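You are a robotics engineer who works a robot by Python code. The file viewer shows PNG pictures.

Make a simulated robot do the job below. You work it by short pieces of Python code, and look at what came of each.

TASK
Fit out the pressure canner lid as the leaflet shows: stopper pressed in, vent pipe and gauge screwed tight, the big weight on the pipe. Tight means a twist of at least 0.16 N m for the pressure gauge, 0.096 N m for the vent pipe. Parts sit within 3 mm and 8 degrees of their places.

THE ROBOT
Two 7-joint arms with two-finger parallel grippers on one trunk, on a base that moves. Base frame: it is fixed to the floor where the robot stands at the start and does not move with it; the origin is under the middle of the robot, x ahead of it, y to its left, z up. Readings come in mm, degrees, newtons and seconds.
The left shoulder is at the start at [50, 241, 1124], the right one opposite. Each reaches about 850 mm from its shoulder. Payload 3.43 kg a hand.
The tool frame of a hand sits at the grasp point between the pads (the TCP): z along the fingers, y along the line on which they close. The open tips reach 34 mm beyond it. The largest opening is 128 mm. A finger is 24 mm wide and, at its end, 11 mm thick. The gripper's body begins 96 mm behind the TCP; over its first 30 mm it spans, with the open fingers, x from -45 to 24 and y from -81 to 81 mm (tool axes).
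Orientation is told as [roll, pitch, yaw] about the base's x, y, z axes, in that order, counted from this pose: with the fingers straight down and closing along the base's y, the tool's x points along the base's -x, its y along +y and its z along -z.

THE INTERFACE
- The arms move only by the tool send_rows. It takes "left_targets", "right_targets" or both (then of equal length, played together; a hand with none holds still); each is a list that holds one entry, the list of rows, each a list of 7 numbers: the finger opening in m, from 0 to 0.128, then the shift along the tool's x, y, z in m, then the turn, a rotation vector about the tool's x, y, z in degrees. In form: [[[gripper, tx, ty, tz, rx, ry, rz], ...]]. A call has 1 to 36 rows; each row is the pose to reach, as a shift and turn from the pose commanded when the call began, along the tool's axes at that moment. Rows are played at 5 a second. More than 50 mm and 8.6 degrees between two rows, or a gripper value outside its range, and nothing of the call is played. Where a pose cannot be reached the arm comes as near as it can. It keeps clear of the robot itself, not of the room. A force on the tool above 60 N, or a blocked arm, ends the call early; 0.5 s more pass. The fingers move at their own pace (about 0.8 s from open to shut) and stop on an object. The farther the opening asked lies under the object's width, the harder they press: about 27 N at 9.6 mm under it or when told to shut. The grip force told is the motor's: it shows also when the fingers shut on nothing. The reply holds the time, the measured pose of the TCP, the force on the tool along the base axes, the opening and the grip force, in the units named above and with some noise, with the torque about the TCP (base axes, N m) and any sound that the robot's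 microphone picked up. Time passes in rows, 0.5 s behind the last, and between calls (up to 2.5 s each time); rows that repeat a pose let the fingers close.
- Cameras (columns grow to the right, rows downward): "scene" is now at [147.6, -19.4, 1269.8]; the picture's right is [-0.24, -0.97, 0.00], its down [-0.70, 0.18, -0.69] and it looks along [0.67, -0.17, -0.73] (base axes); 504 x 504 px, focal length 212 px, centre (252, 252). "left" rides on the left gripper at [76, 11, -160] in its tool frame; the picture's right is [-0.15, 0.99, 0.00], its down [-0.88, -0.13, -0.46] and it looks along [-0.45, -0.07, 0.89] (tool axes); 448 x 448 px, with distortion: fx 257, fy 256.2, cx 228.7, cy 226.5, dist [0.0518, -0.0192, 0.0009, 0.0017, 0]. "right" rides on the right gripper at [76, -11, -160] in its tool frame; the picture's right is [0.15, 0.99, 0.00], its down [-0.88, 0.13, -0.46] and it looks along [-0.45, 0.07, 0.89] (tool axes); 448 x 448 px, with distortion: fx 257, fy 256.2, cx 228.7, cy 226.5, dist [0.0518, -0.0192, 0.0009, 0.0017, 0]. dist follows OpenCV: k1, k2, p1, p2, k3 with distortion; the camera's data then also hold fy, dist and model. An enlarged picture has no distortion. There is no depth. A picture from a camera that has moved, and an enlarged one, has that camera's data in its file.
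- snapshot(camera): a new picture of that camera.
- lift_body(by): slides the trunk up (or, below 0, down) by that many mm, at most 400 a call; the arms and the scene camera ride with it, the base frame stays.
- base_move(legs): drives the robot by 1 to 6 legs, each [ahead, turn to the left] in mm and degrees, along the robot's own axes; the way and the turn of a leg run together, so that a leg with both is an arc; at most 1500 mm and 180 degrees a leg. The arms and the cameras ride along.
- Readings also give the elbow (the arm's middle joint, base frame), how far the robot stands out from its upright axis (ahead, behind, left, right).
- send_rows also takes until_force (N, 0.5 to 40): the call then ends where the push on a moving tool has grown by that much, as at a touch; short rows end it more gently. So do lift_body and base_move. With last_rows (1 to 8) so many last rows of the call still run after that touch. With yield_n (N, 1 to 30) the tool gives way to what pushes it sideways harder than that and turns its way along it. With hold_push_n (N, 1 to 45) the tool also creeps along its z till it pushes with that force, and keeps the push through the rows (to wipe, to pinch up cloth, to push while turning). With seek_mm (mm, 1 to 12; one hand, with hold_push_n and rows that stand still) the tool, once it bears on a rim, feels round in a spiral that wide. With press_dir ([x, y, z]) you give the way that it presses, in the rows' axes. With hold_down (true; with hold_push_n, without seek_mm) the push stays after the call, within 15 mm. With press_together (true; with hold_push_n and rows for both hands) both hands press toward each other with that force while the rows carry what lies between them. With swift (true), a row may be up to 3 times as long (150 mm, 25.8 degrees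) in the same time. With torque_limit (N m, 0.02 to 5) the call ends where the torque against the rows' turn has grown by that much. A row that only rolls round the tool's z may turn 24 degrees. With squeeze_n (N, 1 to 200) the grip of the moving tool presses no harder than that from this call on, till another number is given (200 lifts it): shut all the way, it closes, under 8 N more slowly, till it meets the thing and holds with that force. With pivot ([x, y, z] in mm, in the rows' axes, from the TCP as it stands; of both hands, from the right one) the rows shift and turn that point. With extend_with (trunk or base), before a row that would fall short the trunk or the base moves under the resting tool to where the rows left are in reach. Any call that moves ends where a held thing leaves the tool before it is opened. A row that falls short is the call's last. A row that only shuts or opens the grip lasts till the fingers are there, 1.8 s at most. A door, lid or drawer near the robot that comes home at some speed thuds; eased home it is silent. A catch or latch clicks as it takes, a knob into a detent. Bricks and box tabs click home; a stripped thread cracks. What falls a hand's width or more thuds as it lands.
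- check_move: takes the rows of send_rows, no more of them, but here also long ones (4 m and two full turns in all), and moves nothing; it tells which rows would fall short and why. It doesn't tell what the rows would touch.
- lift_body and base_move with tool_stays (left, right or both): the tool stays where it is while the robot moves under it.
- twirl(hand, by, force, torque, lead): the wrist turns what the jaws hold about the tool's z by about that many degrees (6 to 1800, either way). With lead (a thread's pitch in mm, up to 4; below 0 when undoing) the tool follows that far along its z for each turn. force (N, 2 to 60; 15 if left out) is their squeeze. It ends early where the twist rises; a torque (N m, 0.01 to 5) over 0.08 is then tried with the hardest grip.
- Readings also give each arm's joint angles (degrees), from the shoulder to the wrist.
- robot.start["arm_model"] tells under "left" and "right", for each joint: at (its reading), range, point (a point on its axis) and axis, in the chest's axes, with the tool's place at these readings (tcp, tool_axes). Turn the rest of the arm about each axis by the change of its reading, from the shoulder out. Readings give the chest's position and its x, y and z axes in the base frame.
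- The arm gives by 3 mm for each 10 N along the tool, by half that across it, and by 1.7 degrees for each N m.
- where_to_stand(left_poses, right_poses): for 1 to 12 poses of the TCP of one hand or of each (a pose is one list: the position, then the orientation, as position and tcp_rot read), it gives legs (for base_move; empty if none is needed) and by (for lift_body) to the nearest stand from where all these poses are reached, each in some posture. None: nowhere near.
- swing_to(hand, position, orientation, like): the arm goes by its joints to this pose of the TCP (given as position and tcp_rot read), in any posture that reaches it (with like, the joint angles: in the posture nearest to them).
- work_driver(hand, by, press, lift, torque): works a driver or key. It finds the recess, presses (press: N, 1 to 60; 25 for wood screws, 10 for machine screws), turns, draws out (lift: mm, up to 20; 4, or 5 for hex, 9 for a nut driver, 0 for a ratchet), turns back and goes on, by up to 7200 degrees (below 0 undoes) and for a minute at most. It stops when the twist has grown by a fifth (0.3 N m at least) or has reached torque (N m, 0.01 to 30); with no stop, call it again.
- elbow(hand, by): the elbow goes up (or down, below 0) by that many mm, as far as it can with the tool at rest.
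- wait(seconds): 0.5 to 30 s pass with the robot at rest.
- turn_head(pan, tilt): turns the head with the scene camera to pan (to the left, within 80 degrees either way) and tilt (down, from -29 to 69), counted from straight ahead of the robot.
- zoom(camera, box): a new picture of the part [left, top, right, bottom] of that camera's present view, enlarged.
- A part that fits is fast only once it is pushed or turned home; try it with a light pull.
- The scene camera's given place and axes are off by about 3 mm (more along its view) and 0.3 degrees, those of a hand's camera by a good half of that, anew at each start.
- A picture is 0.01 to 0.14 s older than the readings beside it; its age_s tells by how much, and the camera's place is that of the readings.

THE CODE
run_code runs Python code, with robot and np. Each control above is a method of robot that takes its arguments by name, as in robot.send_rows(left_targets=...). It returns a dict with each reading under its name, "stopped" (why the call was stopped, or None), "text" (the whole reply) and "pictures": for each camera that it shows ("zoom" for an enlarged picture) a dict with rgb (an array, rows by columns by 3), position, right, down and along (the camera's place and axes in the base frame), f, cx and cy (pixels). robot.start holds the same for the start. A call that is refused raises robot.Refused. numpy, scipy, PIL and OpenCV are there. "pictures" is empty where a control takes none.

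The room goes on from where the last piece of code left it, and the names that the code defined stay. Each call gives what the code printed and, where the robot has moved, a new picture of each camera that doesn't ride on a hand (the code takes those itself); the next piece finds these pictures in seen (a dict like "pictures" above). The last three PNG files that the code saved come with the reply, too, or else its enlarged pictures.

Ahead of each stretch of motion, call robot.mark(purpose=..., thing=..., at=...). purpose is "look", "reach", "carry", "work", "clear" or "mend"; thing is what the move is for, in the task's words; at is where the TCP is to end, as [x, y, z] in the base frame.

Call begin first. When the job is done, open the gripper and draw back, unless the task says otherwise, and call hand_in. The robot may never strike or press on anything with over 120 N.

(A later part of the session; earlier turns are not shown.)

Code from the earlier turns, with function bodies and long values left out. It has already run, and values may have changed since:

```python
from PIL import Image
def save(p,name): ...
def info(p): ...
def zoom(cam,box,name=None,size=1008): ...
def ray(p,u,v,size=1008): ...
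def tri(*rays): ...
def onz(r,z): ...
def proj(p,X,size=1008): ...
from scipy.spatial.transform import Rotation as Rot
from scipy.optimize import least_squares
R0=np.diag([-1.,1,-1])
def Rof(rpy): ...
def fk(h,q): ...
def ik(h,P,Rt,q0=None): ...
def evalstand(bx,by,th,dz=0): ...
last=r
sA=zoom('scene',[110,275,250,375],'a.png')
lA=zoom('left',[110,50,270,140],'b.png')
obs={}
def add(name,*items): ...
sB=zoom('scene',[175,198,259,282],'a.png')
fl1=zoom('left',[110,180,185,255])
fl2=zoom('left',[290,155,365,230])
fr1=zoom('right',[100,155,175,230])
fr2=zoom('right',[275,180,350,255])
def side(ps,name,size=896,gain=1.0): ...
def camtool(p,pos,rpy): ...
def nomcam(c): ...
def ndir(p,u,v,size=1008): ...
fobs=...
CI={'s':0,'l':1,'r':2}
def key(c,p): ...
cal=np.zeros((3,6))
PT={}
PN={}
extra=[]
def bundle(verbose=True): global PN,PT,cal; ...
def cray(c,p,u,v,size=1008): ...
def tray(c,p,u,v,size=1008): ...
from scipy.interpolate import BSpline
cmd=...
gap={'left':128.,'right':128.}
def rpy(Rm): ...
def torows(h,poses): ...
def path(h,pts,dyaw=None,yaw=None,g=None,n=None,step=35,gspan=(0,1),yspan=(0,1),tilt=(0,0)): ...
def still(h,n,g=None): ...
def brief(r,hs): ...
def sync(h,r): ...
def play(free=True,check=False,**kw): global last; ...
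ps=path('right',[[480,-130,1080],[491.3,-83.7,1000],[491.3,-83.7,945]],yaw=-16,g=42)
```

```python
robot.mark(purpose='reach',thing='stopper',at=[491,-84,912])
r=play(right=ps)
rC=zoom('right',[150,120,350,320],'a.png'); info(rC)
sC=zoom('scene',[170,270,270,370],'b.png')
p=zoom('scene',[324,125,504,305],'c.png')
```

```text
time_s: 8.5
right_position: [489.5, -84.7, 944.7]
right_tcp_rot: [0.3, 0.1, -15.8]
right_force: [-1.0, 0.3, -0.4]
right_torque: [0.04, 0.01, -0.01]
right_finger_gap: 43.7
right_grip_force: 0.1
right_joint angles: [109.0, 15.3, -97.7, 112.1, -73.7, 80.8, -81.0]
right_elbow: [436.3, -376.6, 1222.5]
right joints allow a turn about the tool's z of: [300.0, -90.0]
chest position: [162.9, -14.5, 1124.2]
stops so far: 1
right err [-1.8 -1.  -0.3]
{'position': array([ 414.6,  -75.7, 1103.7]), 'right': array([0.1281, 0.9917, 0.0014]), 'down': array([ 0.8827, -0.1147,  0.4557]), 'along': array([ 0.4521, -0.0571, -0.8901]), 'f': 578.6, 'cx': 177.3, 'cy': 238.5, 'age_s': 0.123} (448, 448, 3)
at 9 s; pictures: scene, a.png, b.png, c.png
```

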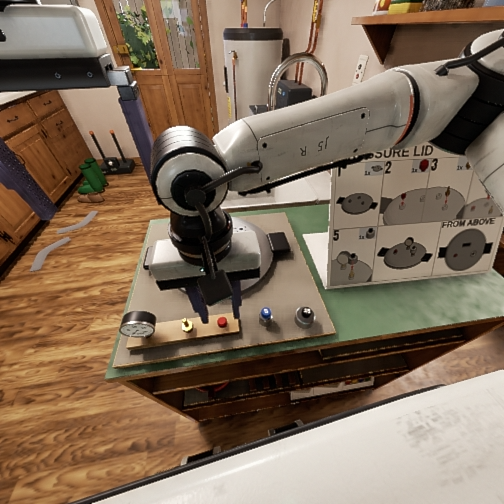

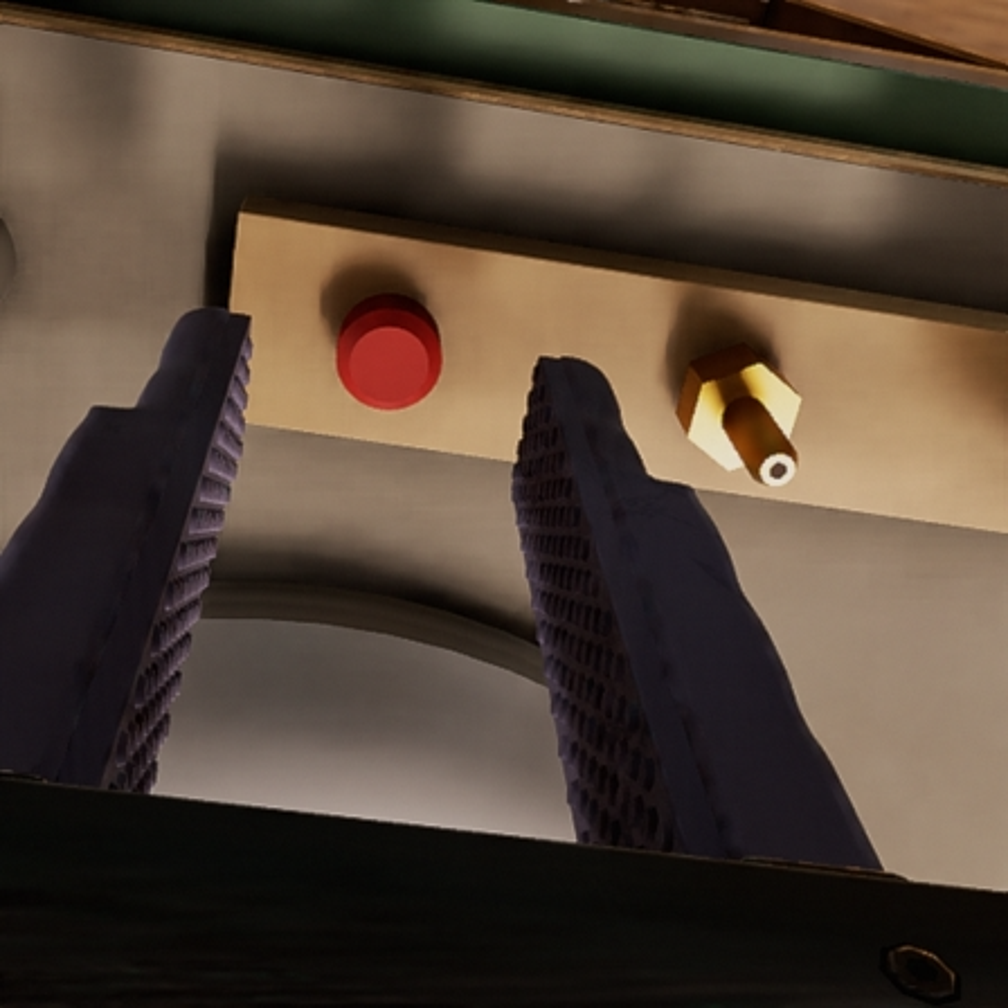

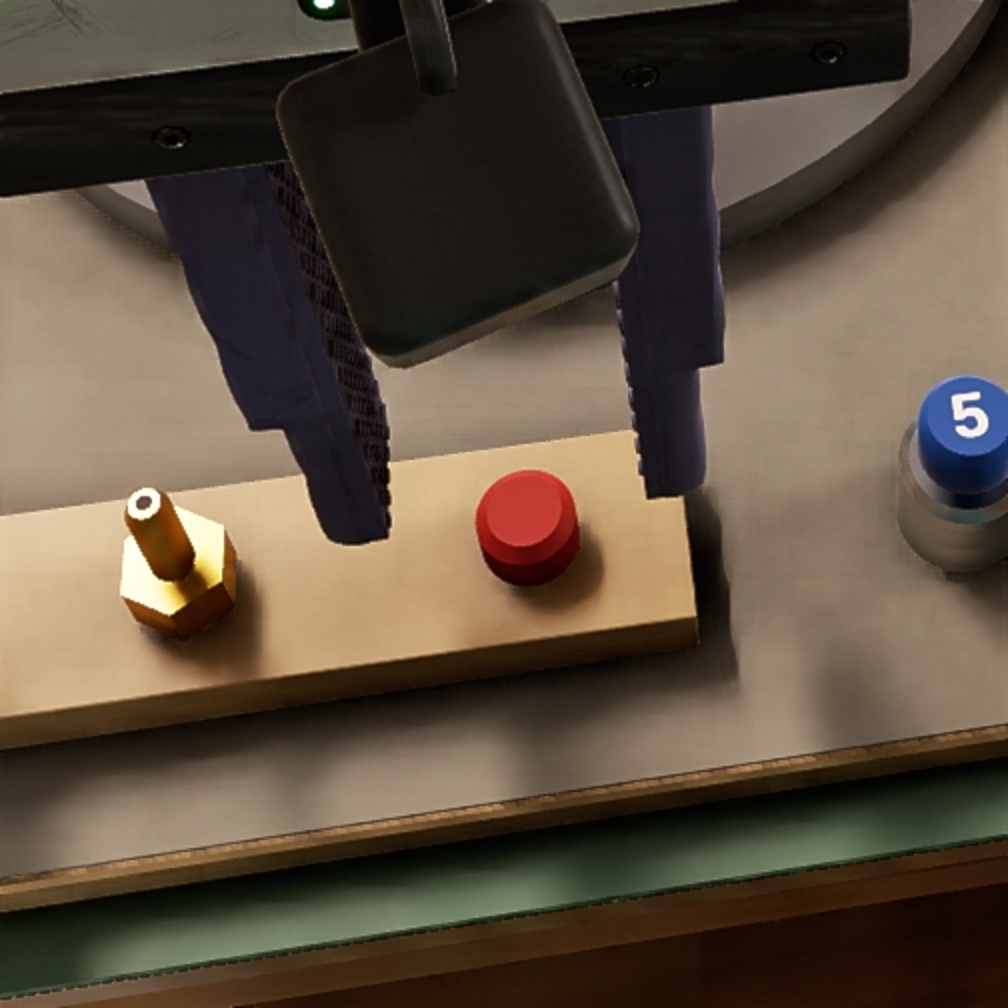

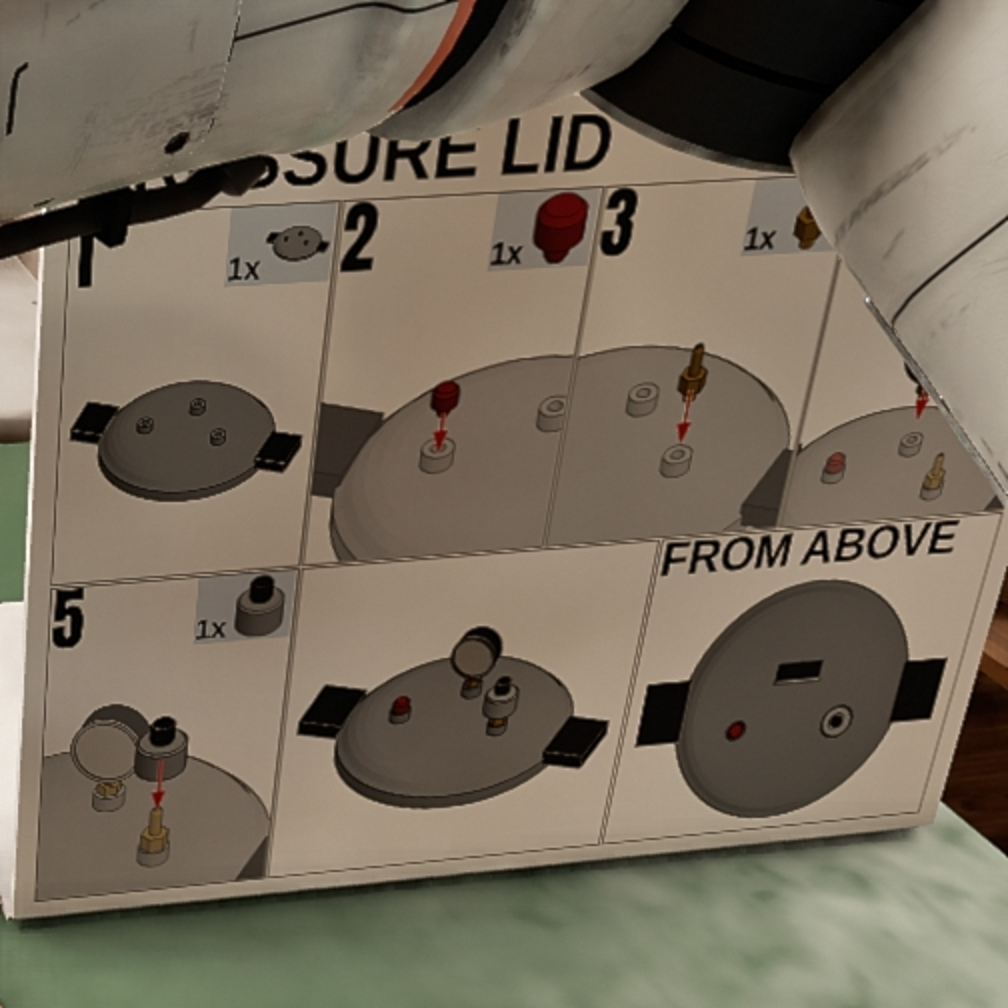

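```python
add('stop',('r',rC,389.5,364),('s',sC,524,509)); add('tip',('r',rC,778,470),('s',sC,144,503)); add('c1',('r',rC,238,211),('s',sC,695,615))
add('f1a',('r',rC,251,316),('s',sC,647,498)); add('f1b',('r',rC,539,356),('s',sC,388,538))
def fingercon(na,nb,r,h):
    P0=np.array(r[h+'_position']); Rt=Rof(r[h+'_tcp_rot'])
    extra.append(lambda P:(Rt.T@((P[na]+P[nb])/2-P0)-[11.8,0,34])/0.7)
fingercon('f1a','f1b',last,'right')
bundle()
def toolpose(c,p):
    o,Rc=nomcam(c); n=PN.get(key(c,p),np.zeros(6)); Rt=Rot.from_rotvec(np.radians(n[:3])).as_matrix()@np.c_[p['right'],p['down'],p['along']]@Rc.T
    return p['position']+n[3:]-Rt@o,Rt
tp,tR=toolpose('r',rC); print(tp,rpy(tR),cmd['right'][0],PT['stop']-tp)
```

```text
chi2 48.7 dof 95
[[ 0.04 -0.19  0.03 -1.74  2.65 -0.49]
 [-0.1  -0.09 -0.13 -0.27  0.39  2.05]
 [ 0.03  0.02  0.21  1.86  1.19 -1.6 ]] [11.81 65.09]
tip [509.5 -22.1 910.7] [0.5 0.4 1.1]
stop [491.3 -84.2 886.9] [0.6 0.3 1.1]
c1 [ 463.9 -107.3  875.1] [0.5 0.4 1.1]
c2 [ 502.  -118.3  875.1] [0.6 0.4 1.1]
c3 [521.7  88.5 875.1] [0.6 0.5 1.1]
dial [519.8  52.9 918.4] [0.7 0.4 1.3]
bG [ 647.4 -132.9  915.2] [0.7 0.4 1.2]
bV [724.6 -90.3 915.2] [0.9 0.5 1.3]
bS [ 691.2 -209.4  915.2] [1.  0.6 1.3]
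w15 [ 435.6 -237.7  899.9] [0.9 0.6 1.6]
f1a [ 472.4 -103.1  910.8] [0.6 0.4 1.5]
f1b [484.8 -59.4 910.8] [0.7 0.4 1.5]
[490.2448 -84.5718 943.6357] [  0.098    0.0168 -15.8415] [490.4  -84.2  944.85] [  1.0846   0.4142 -56.6967]
at 9 s; pictures: none, as the robot has not moved
```

```python
cmd['right'][0]=np.array([490.1,-84.6,944.2])
ps=path('right',[[491.3,-84.2,911.6]],g=32,n=4)
ps+= [(ps[-1][0],ps[-1][1],0)]*2
r=play(right=ps)
rD=zoom('right',[180,170,280,270],'a.png')
sD=zoom('scene',[180,280,264,364],'b.png')
```

```text
time_s: 10.5
right_position: [492.5, -84.5, 912.8]
right_tcp_rot: [0.0, 0.1, -16.1]
right_force: [-1.0, 0.5, 0.0]
right_mean force: [-0.03, -0.35, -0.02]
right_torque: [0.02, 0.0, -0.01]
right_finger_gap: 17.8
right_grip_force: 27.4
right_joint angles: [105.9, 14.5, -100.7, 112.4, -77.9, 78.2, -79.9]
right_elbow: [438.0, -374.7, 1206.3]
right joints allow a turn about the tool's z of: [300.0, -90.0]
chest position: [162.9, -14.4, 1124.2]
stops so far: 1
right err [ 1.2 -0.3  1.2]
at 11 s; pictures: scene, a.png, b.png
```

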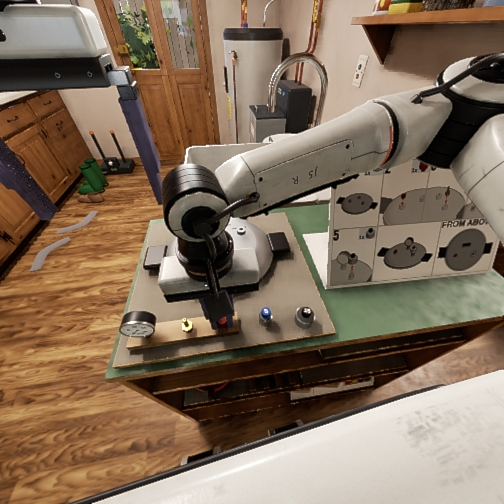

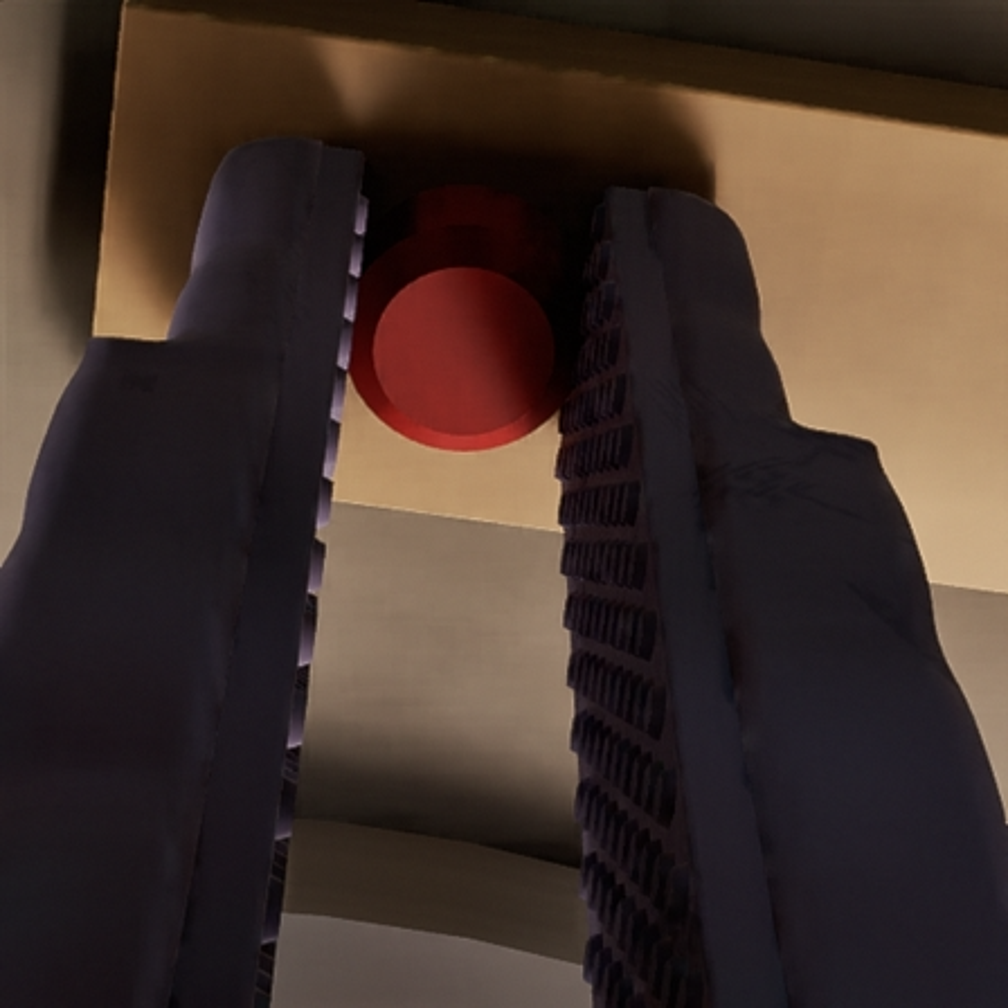

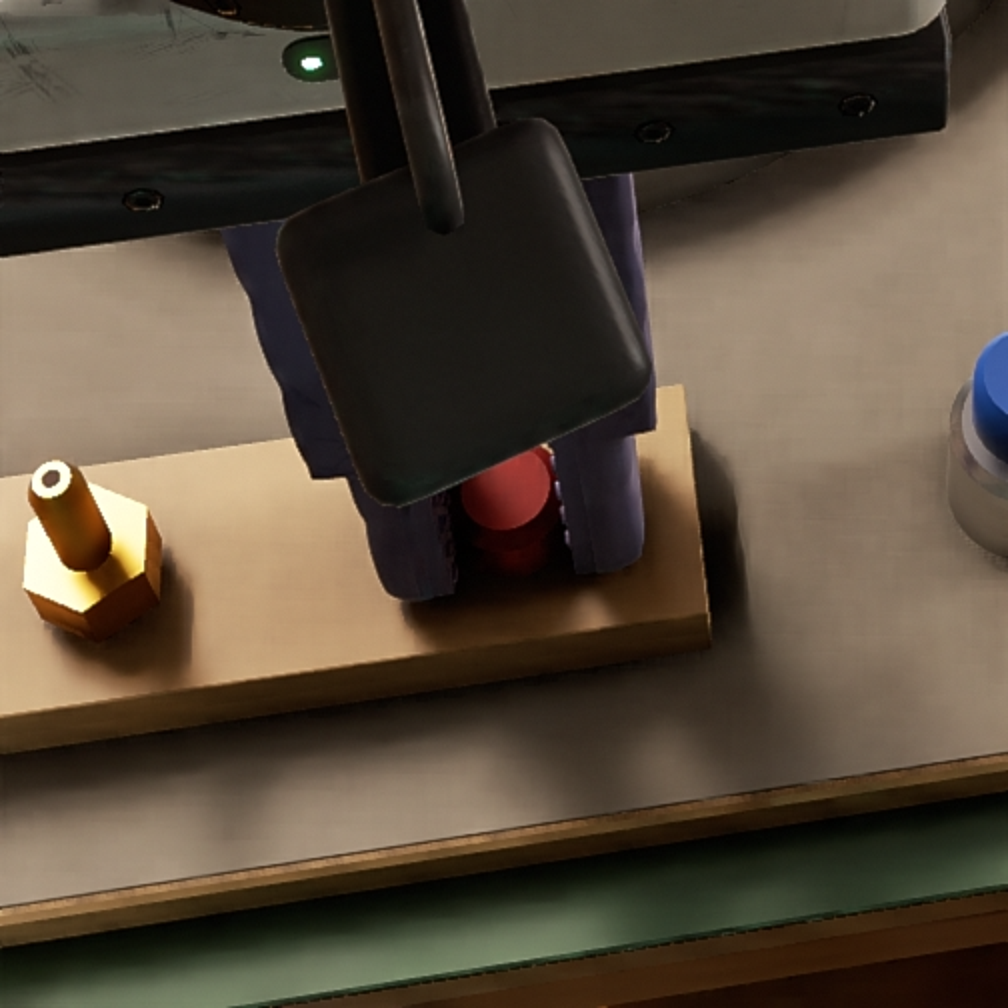

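```python
print('in tool',onz(tray('r',rD,464,351),25.3))
robot.mark(purpose='carry',thing='stopper',at=[692,-210,952])
P=cmd['right'][0]
ps=path('right',[P+[0,0,40],P+[0,0,85],[600,-165,1005],[691.8,-209.6,1000]],step=30)
ls=path('left',[cmd['left'][0]],g=44,n=len(ps),gspan=(0,.3))
r=play(right=ps,left=ls)
rE=zoom('right',[180,150,280,250],'a.png')
sE=zoom('scene',[180,175,264,259],'b.png')
p=robot.snapshot(camera='left')['pictures']['left']; Image.fromarray(p['rgb']).resize((896,896),Image.BICUBIC).save('c.png')
```

```text
in tool [-0.1  0.  25.3]
time_s: 13.7
left_position: [601.6, 15.8, 1138.1]
left_tcp_rot: [0.0, -0.1, -11.0]
left_force: [0.1, -0.3, -0.9]
left_torque: [0.03, 0.0, 0.05]
left_finger_gap: 44.4
left_grip_force: 0.1
left_joint angles: [123.8, 27.0, -90.1, 87.4, -59.9, 105.9, -115.4]
left_elbow: [513.5, 287.5, 1282.9]
right_position: [694.0, -208.6, 999.9]
right_tcp_rot: [0.0, 0.1, -16.1]
right_force: [-0.6, 0.7, -1.2]
right_torque: [-0.01, 0.01, 0.02]
right_finger_gap: 17.8
right_grip_force: 27.1
right_joint angles: [105.9, 13.9, -96.7, 61.9, -75.0, 94.9, -127.3]
right_elbow: [441.8, -370.6, 1205.5]
left joints allow a turn about the tool's z of: [60.0, -320.0]
right joints allow a turn about the tool's z of: [310.0, -40.0]
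chest position: [162.8, -14.4, 1123.7]
stops so far: 1
left err [-0.1 -0.1  0.1]
right err [ 2.2  1.  -0.1]
at 14 s; pictures: scene, a.png, b.png, c.png
```

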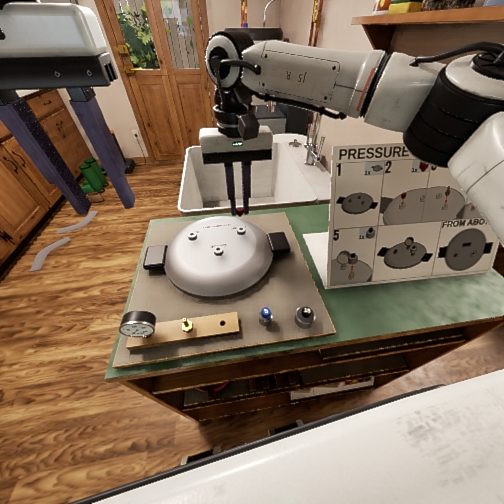

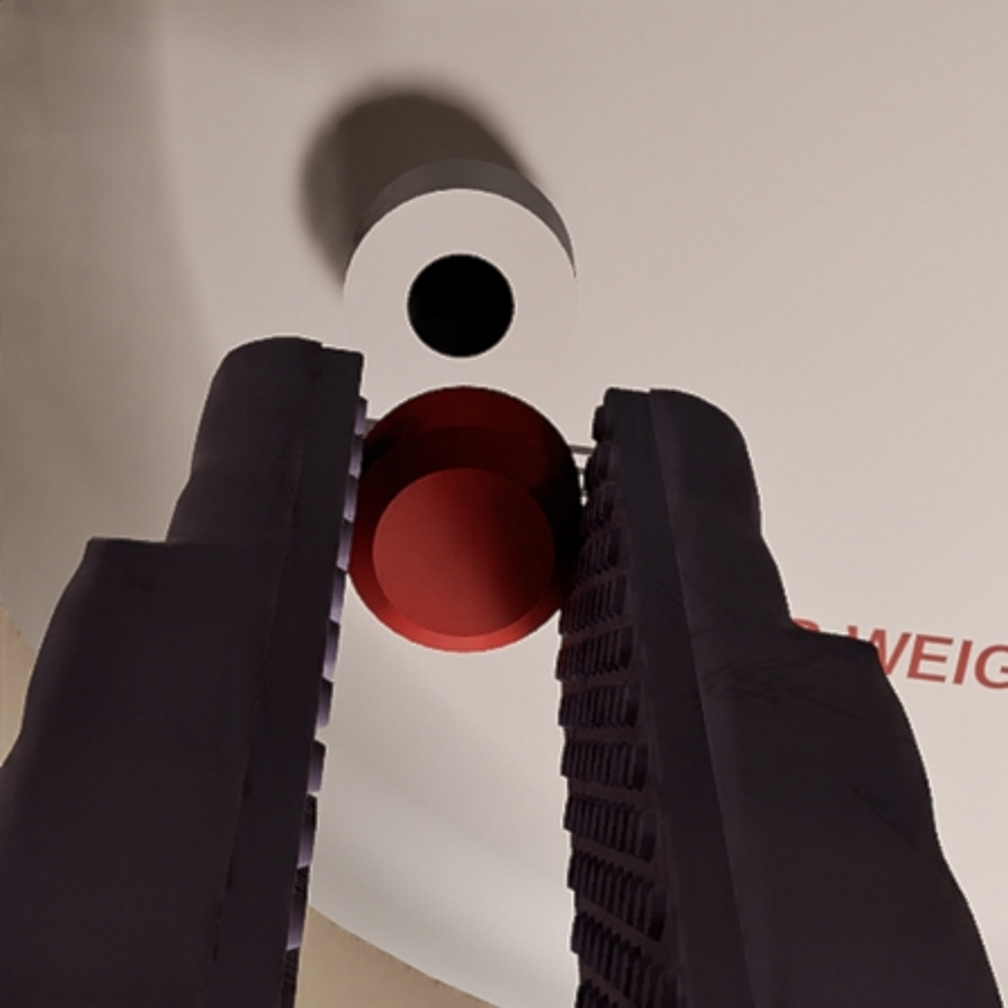

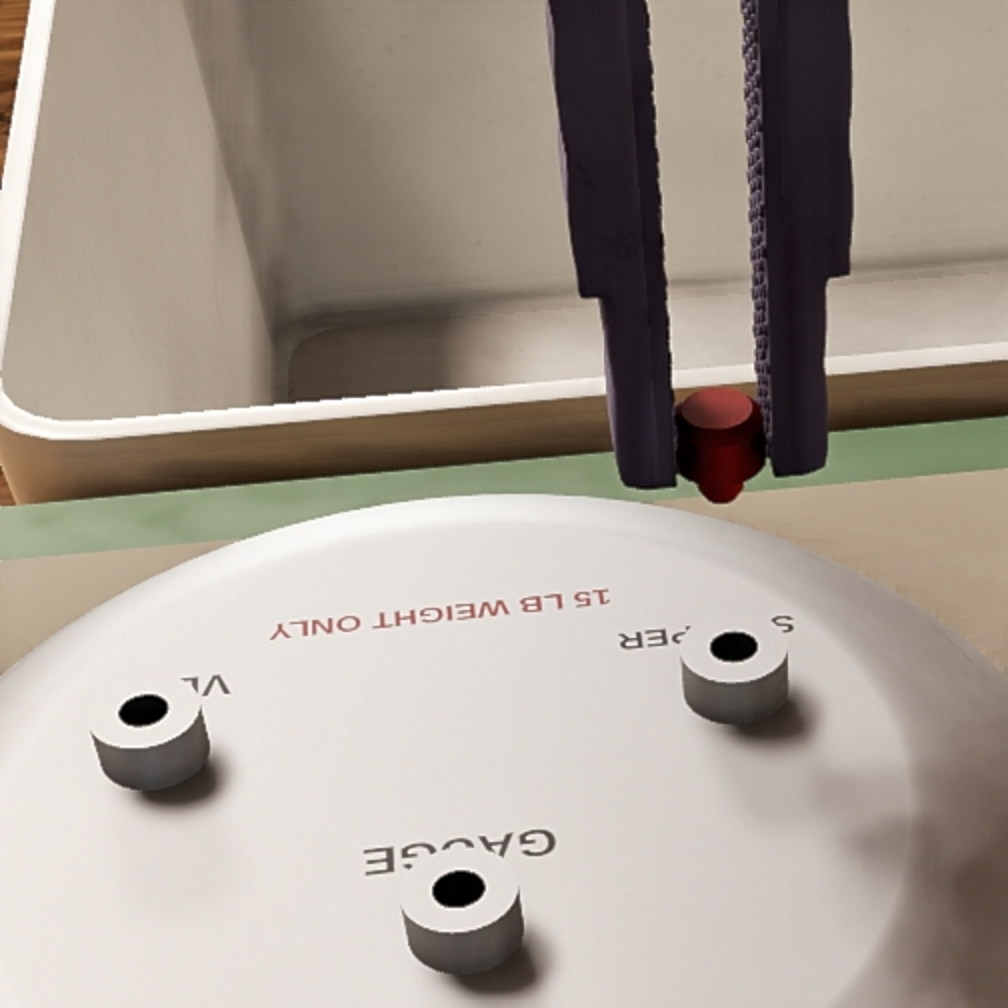

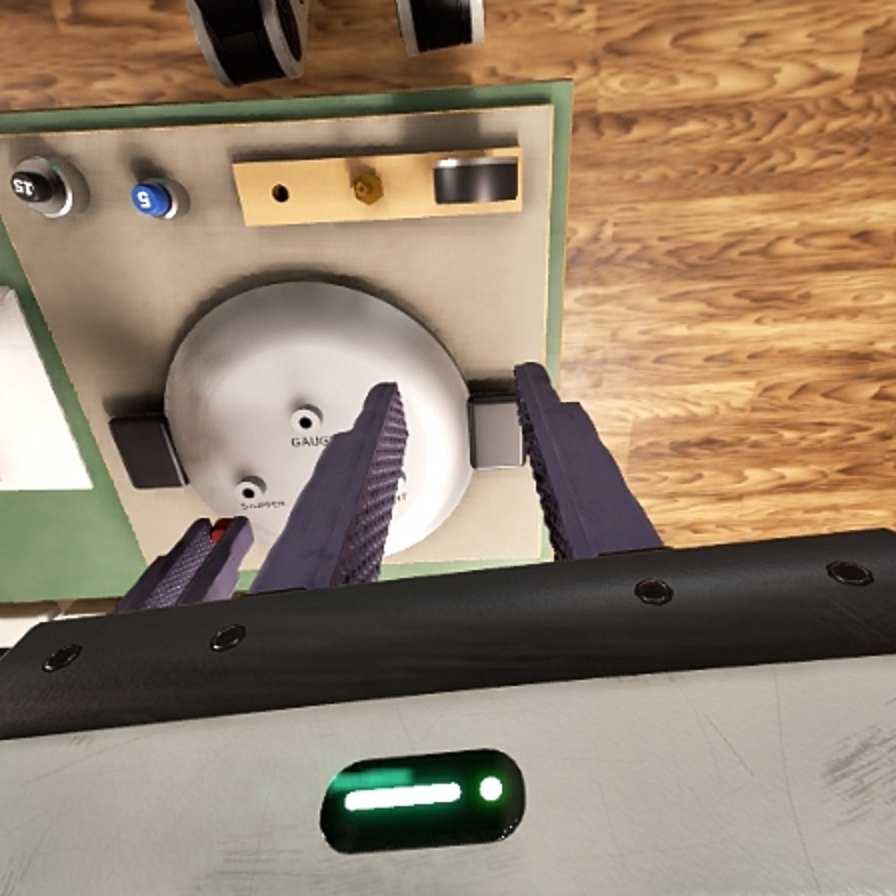

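```python
add('bS',('r',rE,460.5,305.5),('s',sE,733,646.5)); add('bG',('s',sE,458.5,888)); add('bV',('s',sE,143,710))
add('stop2',('r',rE,464,552),('s',sE,718,408))
lE=zoom('left',[95,200,170,275],'a.png')
bundle()
tp,tR=toolpose('r',rE); print(tp,rpy(tR),cmd['right'][0],PT['bS']-tp,PT['stop2']-tp)
print(onz(tray('r',rE,460.5,305.5),84.7),onz(tray('r',rE,464,552),25.3))
for dz in (12,18,20,22): print(dz,proj(sE,PT['stop2']-[0,0,dz])-proj(sE,PT['stop2'])+[718,408])
```

```text
chi2 50.1 dof 104
[[ 0.04 -0.16  0.01 -2.05  2.61 -0.55]
 [-0.1  -0.1  -0.13 -0.25  0.37  2.06]
 [ 0.02  0.03  0.21  1.81  1.16 -1.57]] [11.81 65.09]
tip [509.5 -22.1 910.7] [0.5 0.3 1.1]
stop [491.3 -84.2 887. ] [0.5 0.3 1.1]
c1 [ 464.  -107.3  875.1] [0.5 0.3 1.1]
c2 [ 502.1 -118.3  875.1] [0.5 0.3 1.1]
c3 [521.7  88.5 875.1] [0.6 0.5 1.1]
dial [519.8  52.9 918.4] [0.7 0.4 1.3]
bG [ 647.4 -132.9  915.3] [0.7 0.4 1.2]
bV [724.6 -90.3 915.3] [0.8 0.4 1.2]
bS [ 691.2 -209.5  915.3] [0.7 0.4 1.2]
w15 [ 435.5 -237.7  900.1] [0.9 0.5 1.6]
f1a [ 472.4 -103.1  910.9] [0.6 0.4 1.5]
f1b [484.8 -59.4 910.7] [0.7 0.3 1.5]
stop2 [ 692.7 -209.1  975.4] [0.8 0.5 1.4]
[ 692.9033 -209.2109 1000.1955] [  0.0796   0.153  -15.9937] [ 692.35  -209.35   999.975] [ -1.7226  -0.2837 -84.9336] [ -0.1562   0.0747 -24.7852]
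[ 1.4 -1.  84.7] [-0.1  0.  25.3]
12 [720.831  457.9158]
18 [722.2104 482.2366]
20 [722.665  490.2518]
22 [723.117  498.2217]
at 14 s; pictures: a.png
```

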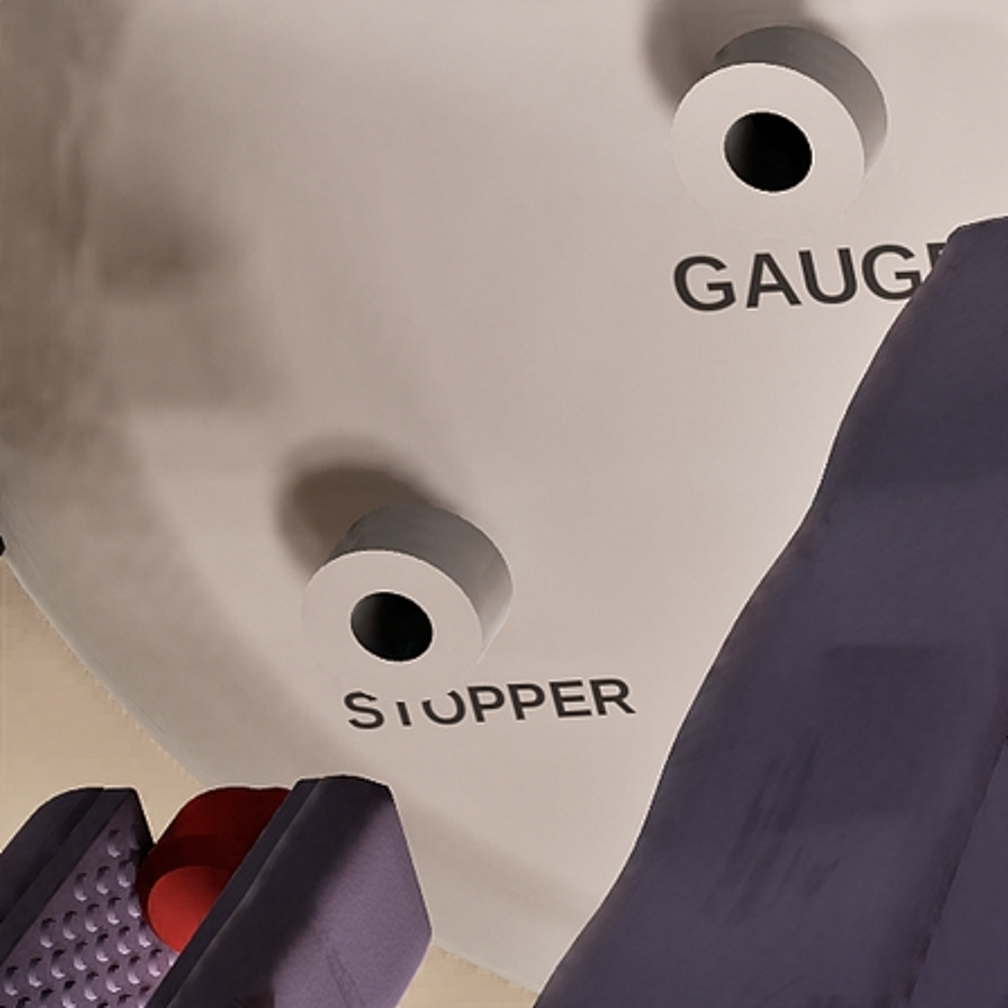

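```python
add('bS',('l',lE,391.5,626)); add('bG',('l',lE,768,151))
P=cmd['right'][0]+[-1.6,-0.4,0]
ps=path('right',[[P[0],P[1],980],[P[0],P[1],965]],n=5)
r=play(right=ps)
P=cmd['right'][0].copy(); Rr=cmd['right'][1]
ps=[(P-[0,0,d],Rr,0) for d in np.arange(2,15.1,1.5)]
r=play(right=ps,until_force=6,free=False)
rF=zoom('right',[180,150,280,250],'a.png')
sF=zoom('scene',[200,185,284,269],'b.png')
```

```text
time_s: 15.0
right_position: [692.0, -208.7, 965.1]
right_tcp_rot: [0.0, 0.1, -16.1]
right_force: [0.2, 0.4, 0.1]
right_torque: [-0.03, 0.0, -0.03]
right_finger_gap: 17.8
right_grip_force: 27.0
right_joint angles: [102.8, 15.2, -97.7, 65.2, -76.8, 91.3, -125.8]
right_elbow: [446.5, -379.0, 1190.3]
right joints allow a turn about the tool's z of: [310.0, -40.0]
chest position: [162.9, -14.4, 1123.7]
stops so far: 1
right err [1.3 1.1 0.1]
time_s: 17.0
right_position: [691.8, -208.6, 951.8]
right_tcp_rot: [0.1, -0.1, -15.9]
right_force: [2.5, -1.2, 5.0]
right_torque: [-0.04, -0.11, -0.03]
right_finger_gap: 17.8
right_grip_force: 27.0
right_joint angles: [102.9, 15.6, -100.0, 66.5, -76.1, 89.0, -125.3]
right_elbow: [443.9, -382.5, 1190.6]
right joints allow a turn about the tool's z of: [310.0, -40.0]
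chest position: [161.4, -15.5, 1123.8]
stops so far: 1
right err [0.8 0.9 0.8]
at 17 s; pictures: scene, a.png, b.png
```

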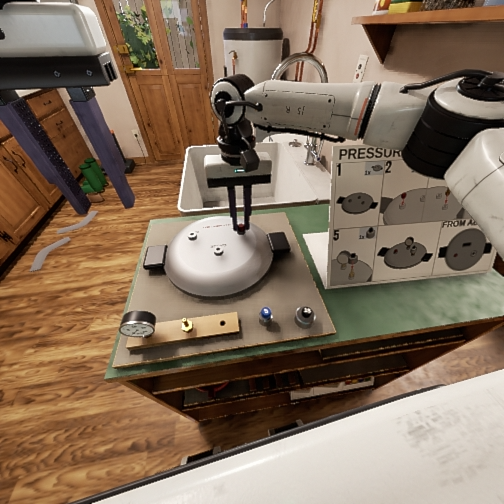

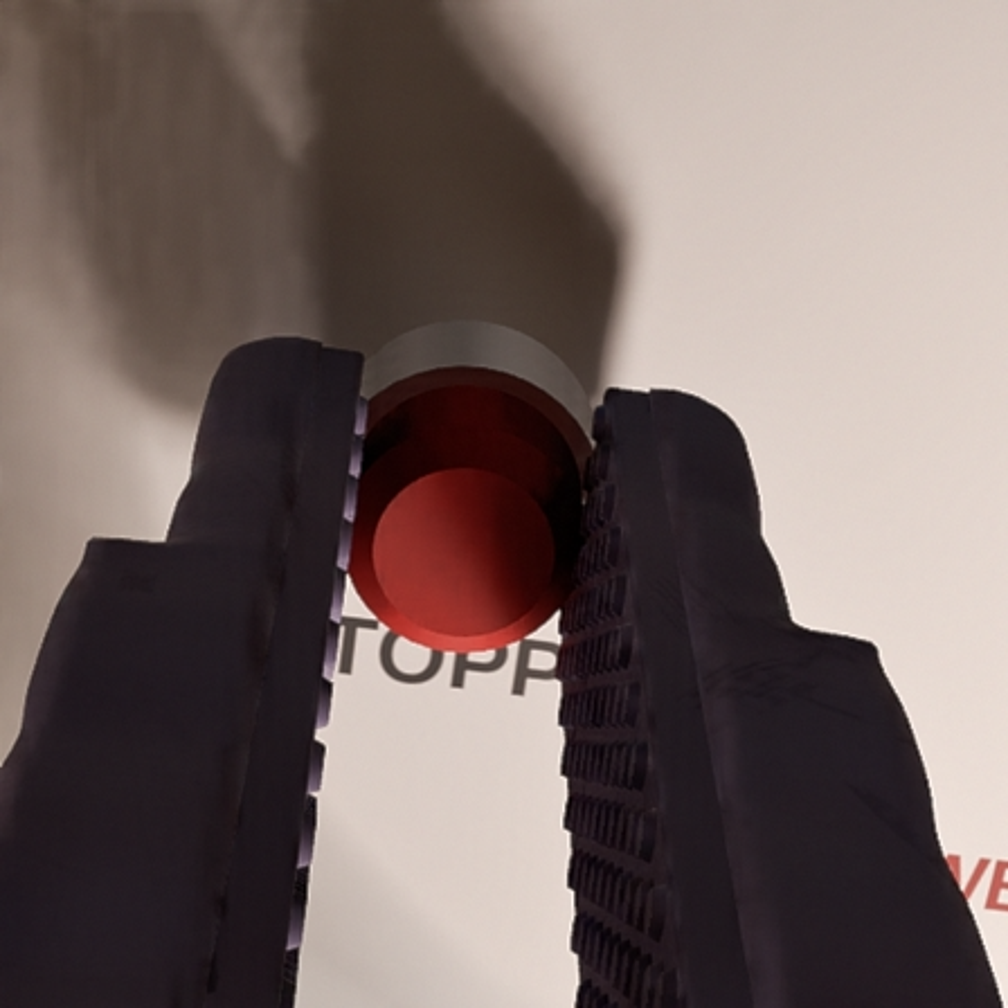

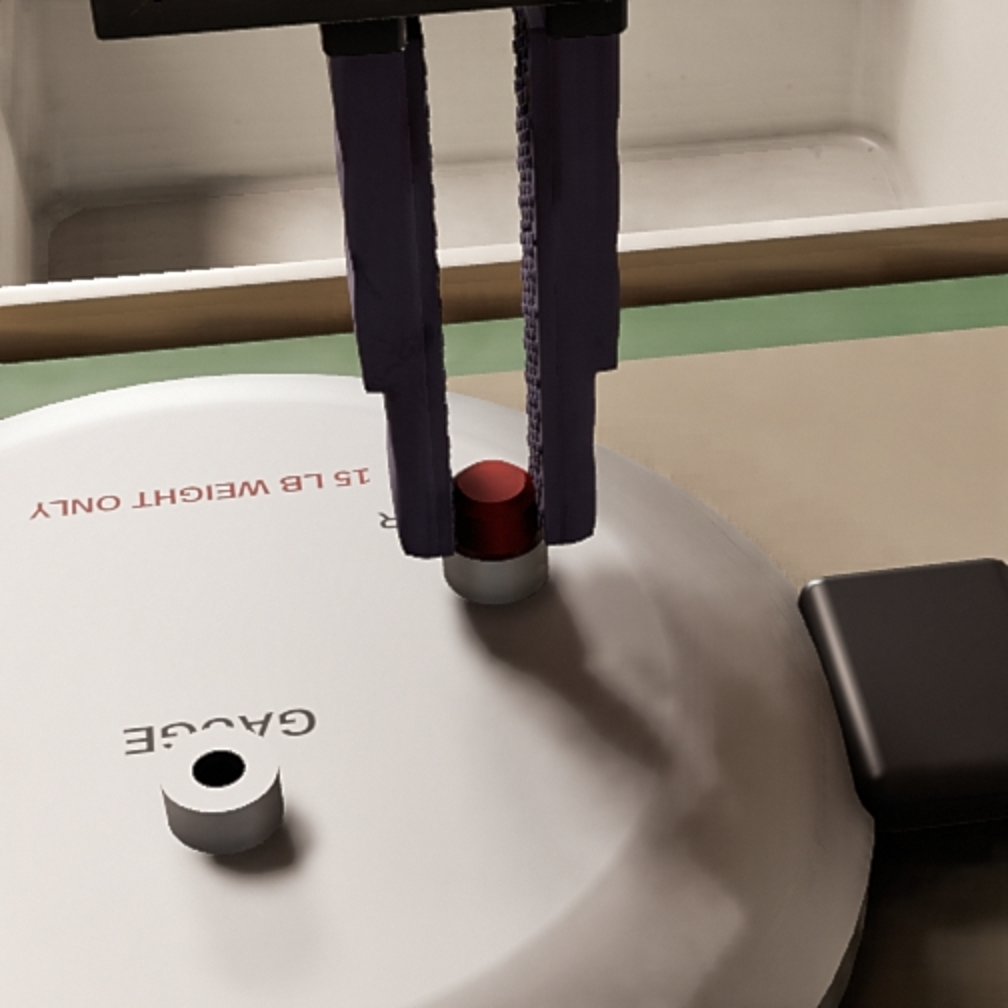

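```python
robot.mark(purpose='work',thing='stopper',at=[692,-209,951])
P=cmd['right'][0].copy(); Rr=cmd['right'][1]; Pseat=P.copy()
ps=[(P-[0,0,d],Rr,0) for d in np.arange(1.2,10,1.2)]
r=play(right=ps,until_force=20,free=False)
rG=zoom('right',[180,150,280,250])
sG=zoom('scene',[200,185,284,269])
side([rG,sG],'a.png',1008)
```

```text
time_s: 18.9
right_position: [690.6, -209.1, 952.9]
right_tcp_rot: [0.1, -0.3, -16.0]
right_force: [0.6, -3.3, 19.8]
right_torque: [-0.09, -0.04, 0.02]
right_finger_gap: 17.8
right_grip_force: 26.8
right_joint angles: [102.6, 15.5, -99.9, 66.3, -76.4, 88.8, -125.4]
right_elbow: [445.3, -383.1, 1185.7]
right joints allow a turn about the tool's z of: [310.0, -40.0]
chest position: [160.7, -15.6, 1125.1]
heard: snap
stops so far: 1
right err [-0.4  0.4 11.5]
at 19 s; pictures: scene
```

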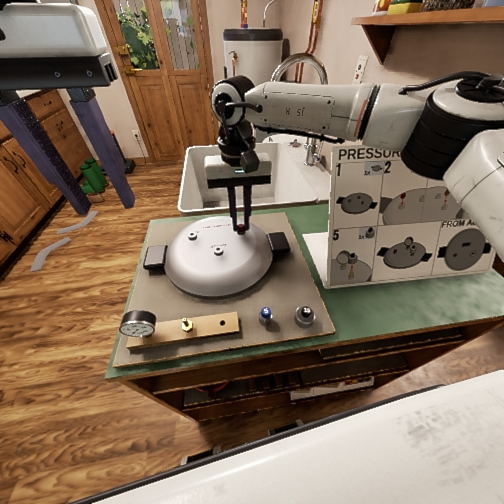

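```python
P=cmd['right'][0].copy()
ps=[(np.array([P[0],P[1],z]),Rr,0) for z in (945,949,952,954,955.3,955.3,955.3,955.3)]
r=play(right=ps,free=False)
rG=zoom('right',[180,150,280,250])
sG=zoom('scene',[200,185,284,269])
side([rG,sG],'g.png',1008)
```

```text
time_s: 20.6
right_position: [690.7, -209.2, 953.0]
right_tcp_rot: [0.1, -0.1, -16.0]
right_force: [3.8, -0.1, -5.5]
right_mean force: [2.85, -0.24, -5.43]
right_torque: [0.01, -0.16, -0.04]
right_finger_gap: 17.8
right_grip_force: 26.7
right_joint angles: [102.7, 15.6, -99.8, 66.4, -76.2, 89.1, -125.4]
right_elbow: [444.8, -381.2, 1187.5]
right joints allow a turn about the tool's z of: [310.0, -40.0]
chest position: [163.2, -14.7, 1124.2]
stops so far: 1
right err [-0.3  0.3 -2.3]
at 21 s; pictures: scene
```

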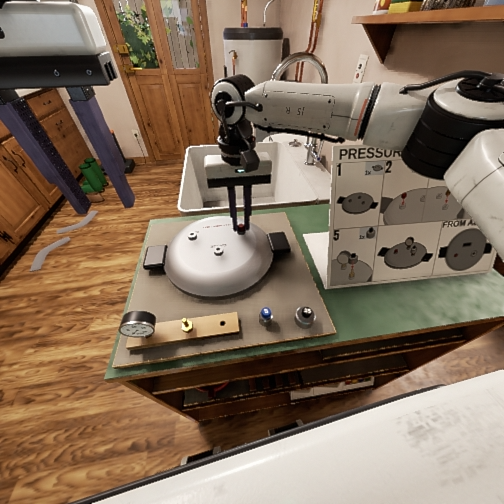

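```python
side([rG,sG],'a.png',800)
bundle(False)
for nm,rs in dict(near=[cray('l',lA,459,443),cray('s',sC,175,614),cray('r',rC,761,362)],left=[cray('l',lA,507,468),cray('s',sC,121,595),cray('r',rC,802,400)],right=[cray('l',lA,420,472),cray('s',sC,224,578),cray('r',rC,703,378)]).items(): print(nm,tri(*rs))
H=np.array([onz(cray('l',lA,*q),887) for q in [(459,443),(507,468),(513,521),(470,549),(425,524),(420,472)]]); c=H.mean(0); print(c)
d=H-c; print(np.degrees(np.arctan2(d[:,1],d[:,0]))%60,np.linalg.norm(d,axis=1))
print('gauge corners',[onz(cray('l',lA,*q),918.4) for q in [(667,411),(939,398),(935,529),(677,541)]])
```

```text
near (array([499.7, -19.2, 886.3]), array([0.4, 0.7, 0.4]))
left (array([507.8, -11.3, 885.7]), array([0.5, 0.3, 0.4]))
right (array([501.8, -29.3, 886.8]), array([0.2, 0.5, 0.5]))
[509.7 -21.6 887. ]
[43.9797 40.905  45.     41.222  40.4915 44.2559] [10.5081 11.1005 11.3137 10.5622 10.9836 10.8904]
gauge corners [array([510.6,  27.5, 918.4]), array([526.6,  79.7, 918.4]), array([549. ,  72.3, 918.4]), array([533.4,  21.1, 918.4])]
at 21 s; pictures: a.png
```

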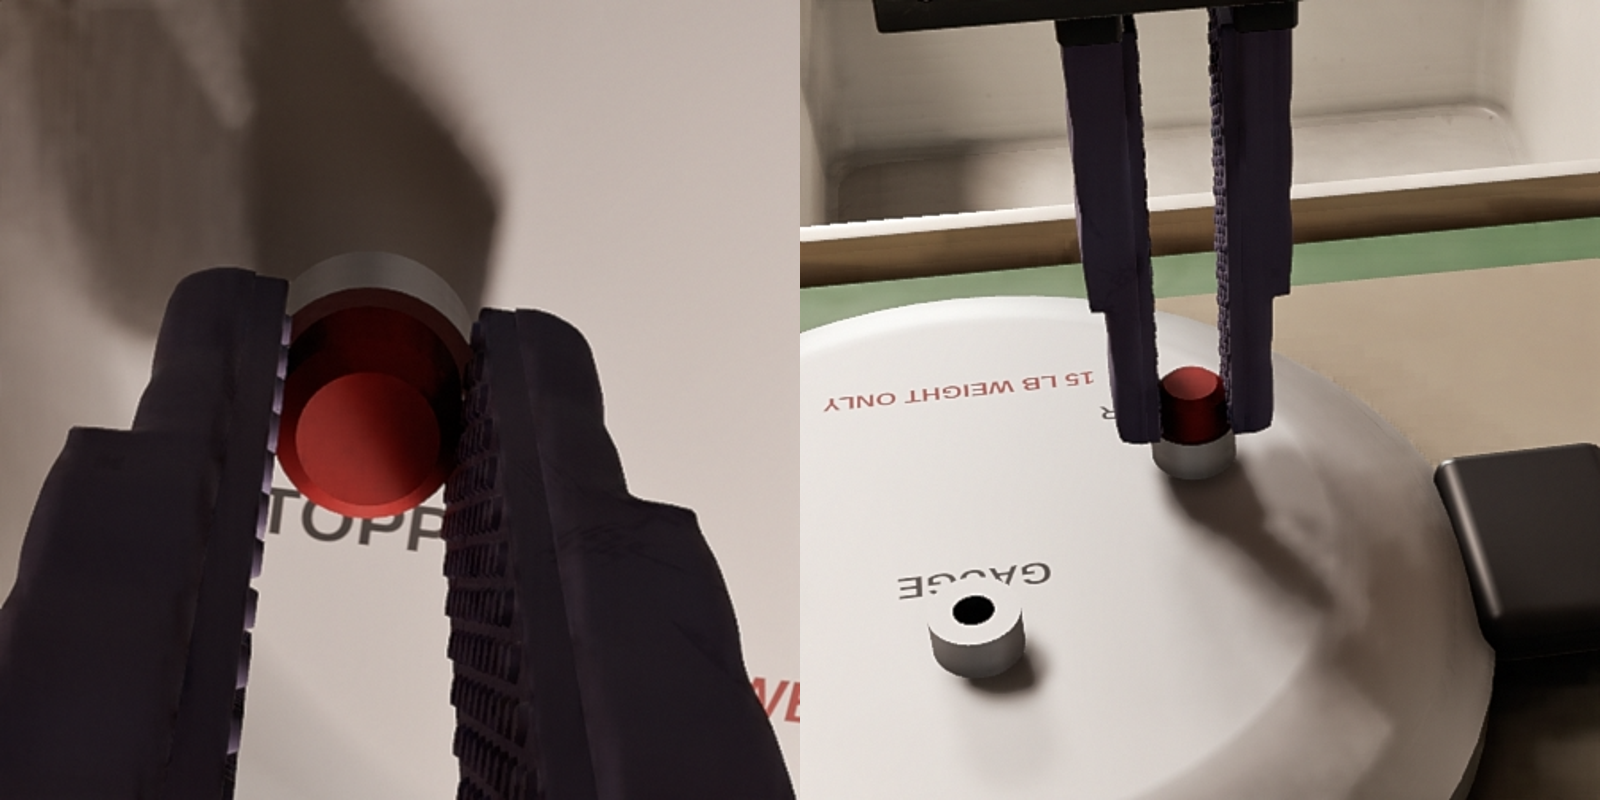

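```python
robot.mark(purpose='clear',thing='stopper',at=[430,-270,1015])
P=cmd['right'][0].copy()
op=[(P-[0,0,2],Rr,44),(P-[0,0,2],Rr,44),(P,Rr,44)]
gap['right']=44
ps=op+path('right',[P+[0,0,60],[560,-225,1020],[430,-270,1015]],step=38)
play(right=ps,check=True)
r=play(right=ps)
robot.mark(purpose='reach',thing='vent pipe',at=[509.5,-22,912])
ls=path('left',[[509.6,-22,1060],[509.6,-22,955]],yaw=42.7,g=38,yspan=(0,.85))
play(left=ls,check=True)
r=play(left=ls)
lH=zoom('left',[130,110,300,280],'a.png')
sH=zoom('scene',[130,270,230,370],'b.png')
rH=zoom('right',[200,100,320,220],'c.png')
```

```text
every row is in reach
time_s: 23.8
right_position: [430.8, -268.1, 1016.4]
right_tcp_rot: [0.1, -0.2, -16.1]
right_force: [0.4, -0.1, -0.1]
right_torque: [-0.01, 0.03, 0.03]
right_finger_gap: 43.5
right_grip_force: 0.2
right_joint angles: [118.0, 54.6, -91.9, 129.9, -64.3, 95.3, -98.8]
right_elbow: [289.7, -528.1, 1213.1]
right joints allow a turn about the tool's z of: [290.0, -80.0]
chest position: [160.8, -15.2, 1124.3]
stops so far: 1
right err [0.8 1.9 1.4]
every row is in reach
time_s: 26.2
left_position: [508.5, -23.4, 955.5]
left_tcp_rot: [0.2, -0.2, 42.6]
left_force: [0.4, 0.1, -0.2]
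left_torque: [0.01, 0.02, 0.0]
left_finger_gap: 38.2
left_grip_force: 0.1
left_joint angles: [120.4, 23.3, -107.8, 117.2, -66.7, 74.2, -40.3]
left_elbow: [527.7, 267.6, 1265.5]
left joints allow a turn about the tool's z of: [130.0, -250.0]
chest position: [162.2, -16.1, 1125.5]
stops so far: 1
left err [-1.1 -1.4  0.5]
at 26 s; pictures: scene, a.png, b.png, c.png
```

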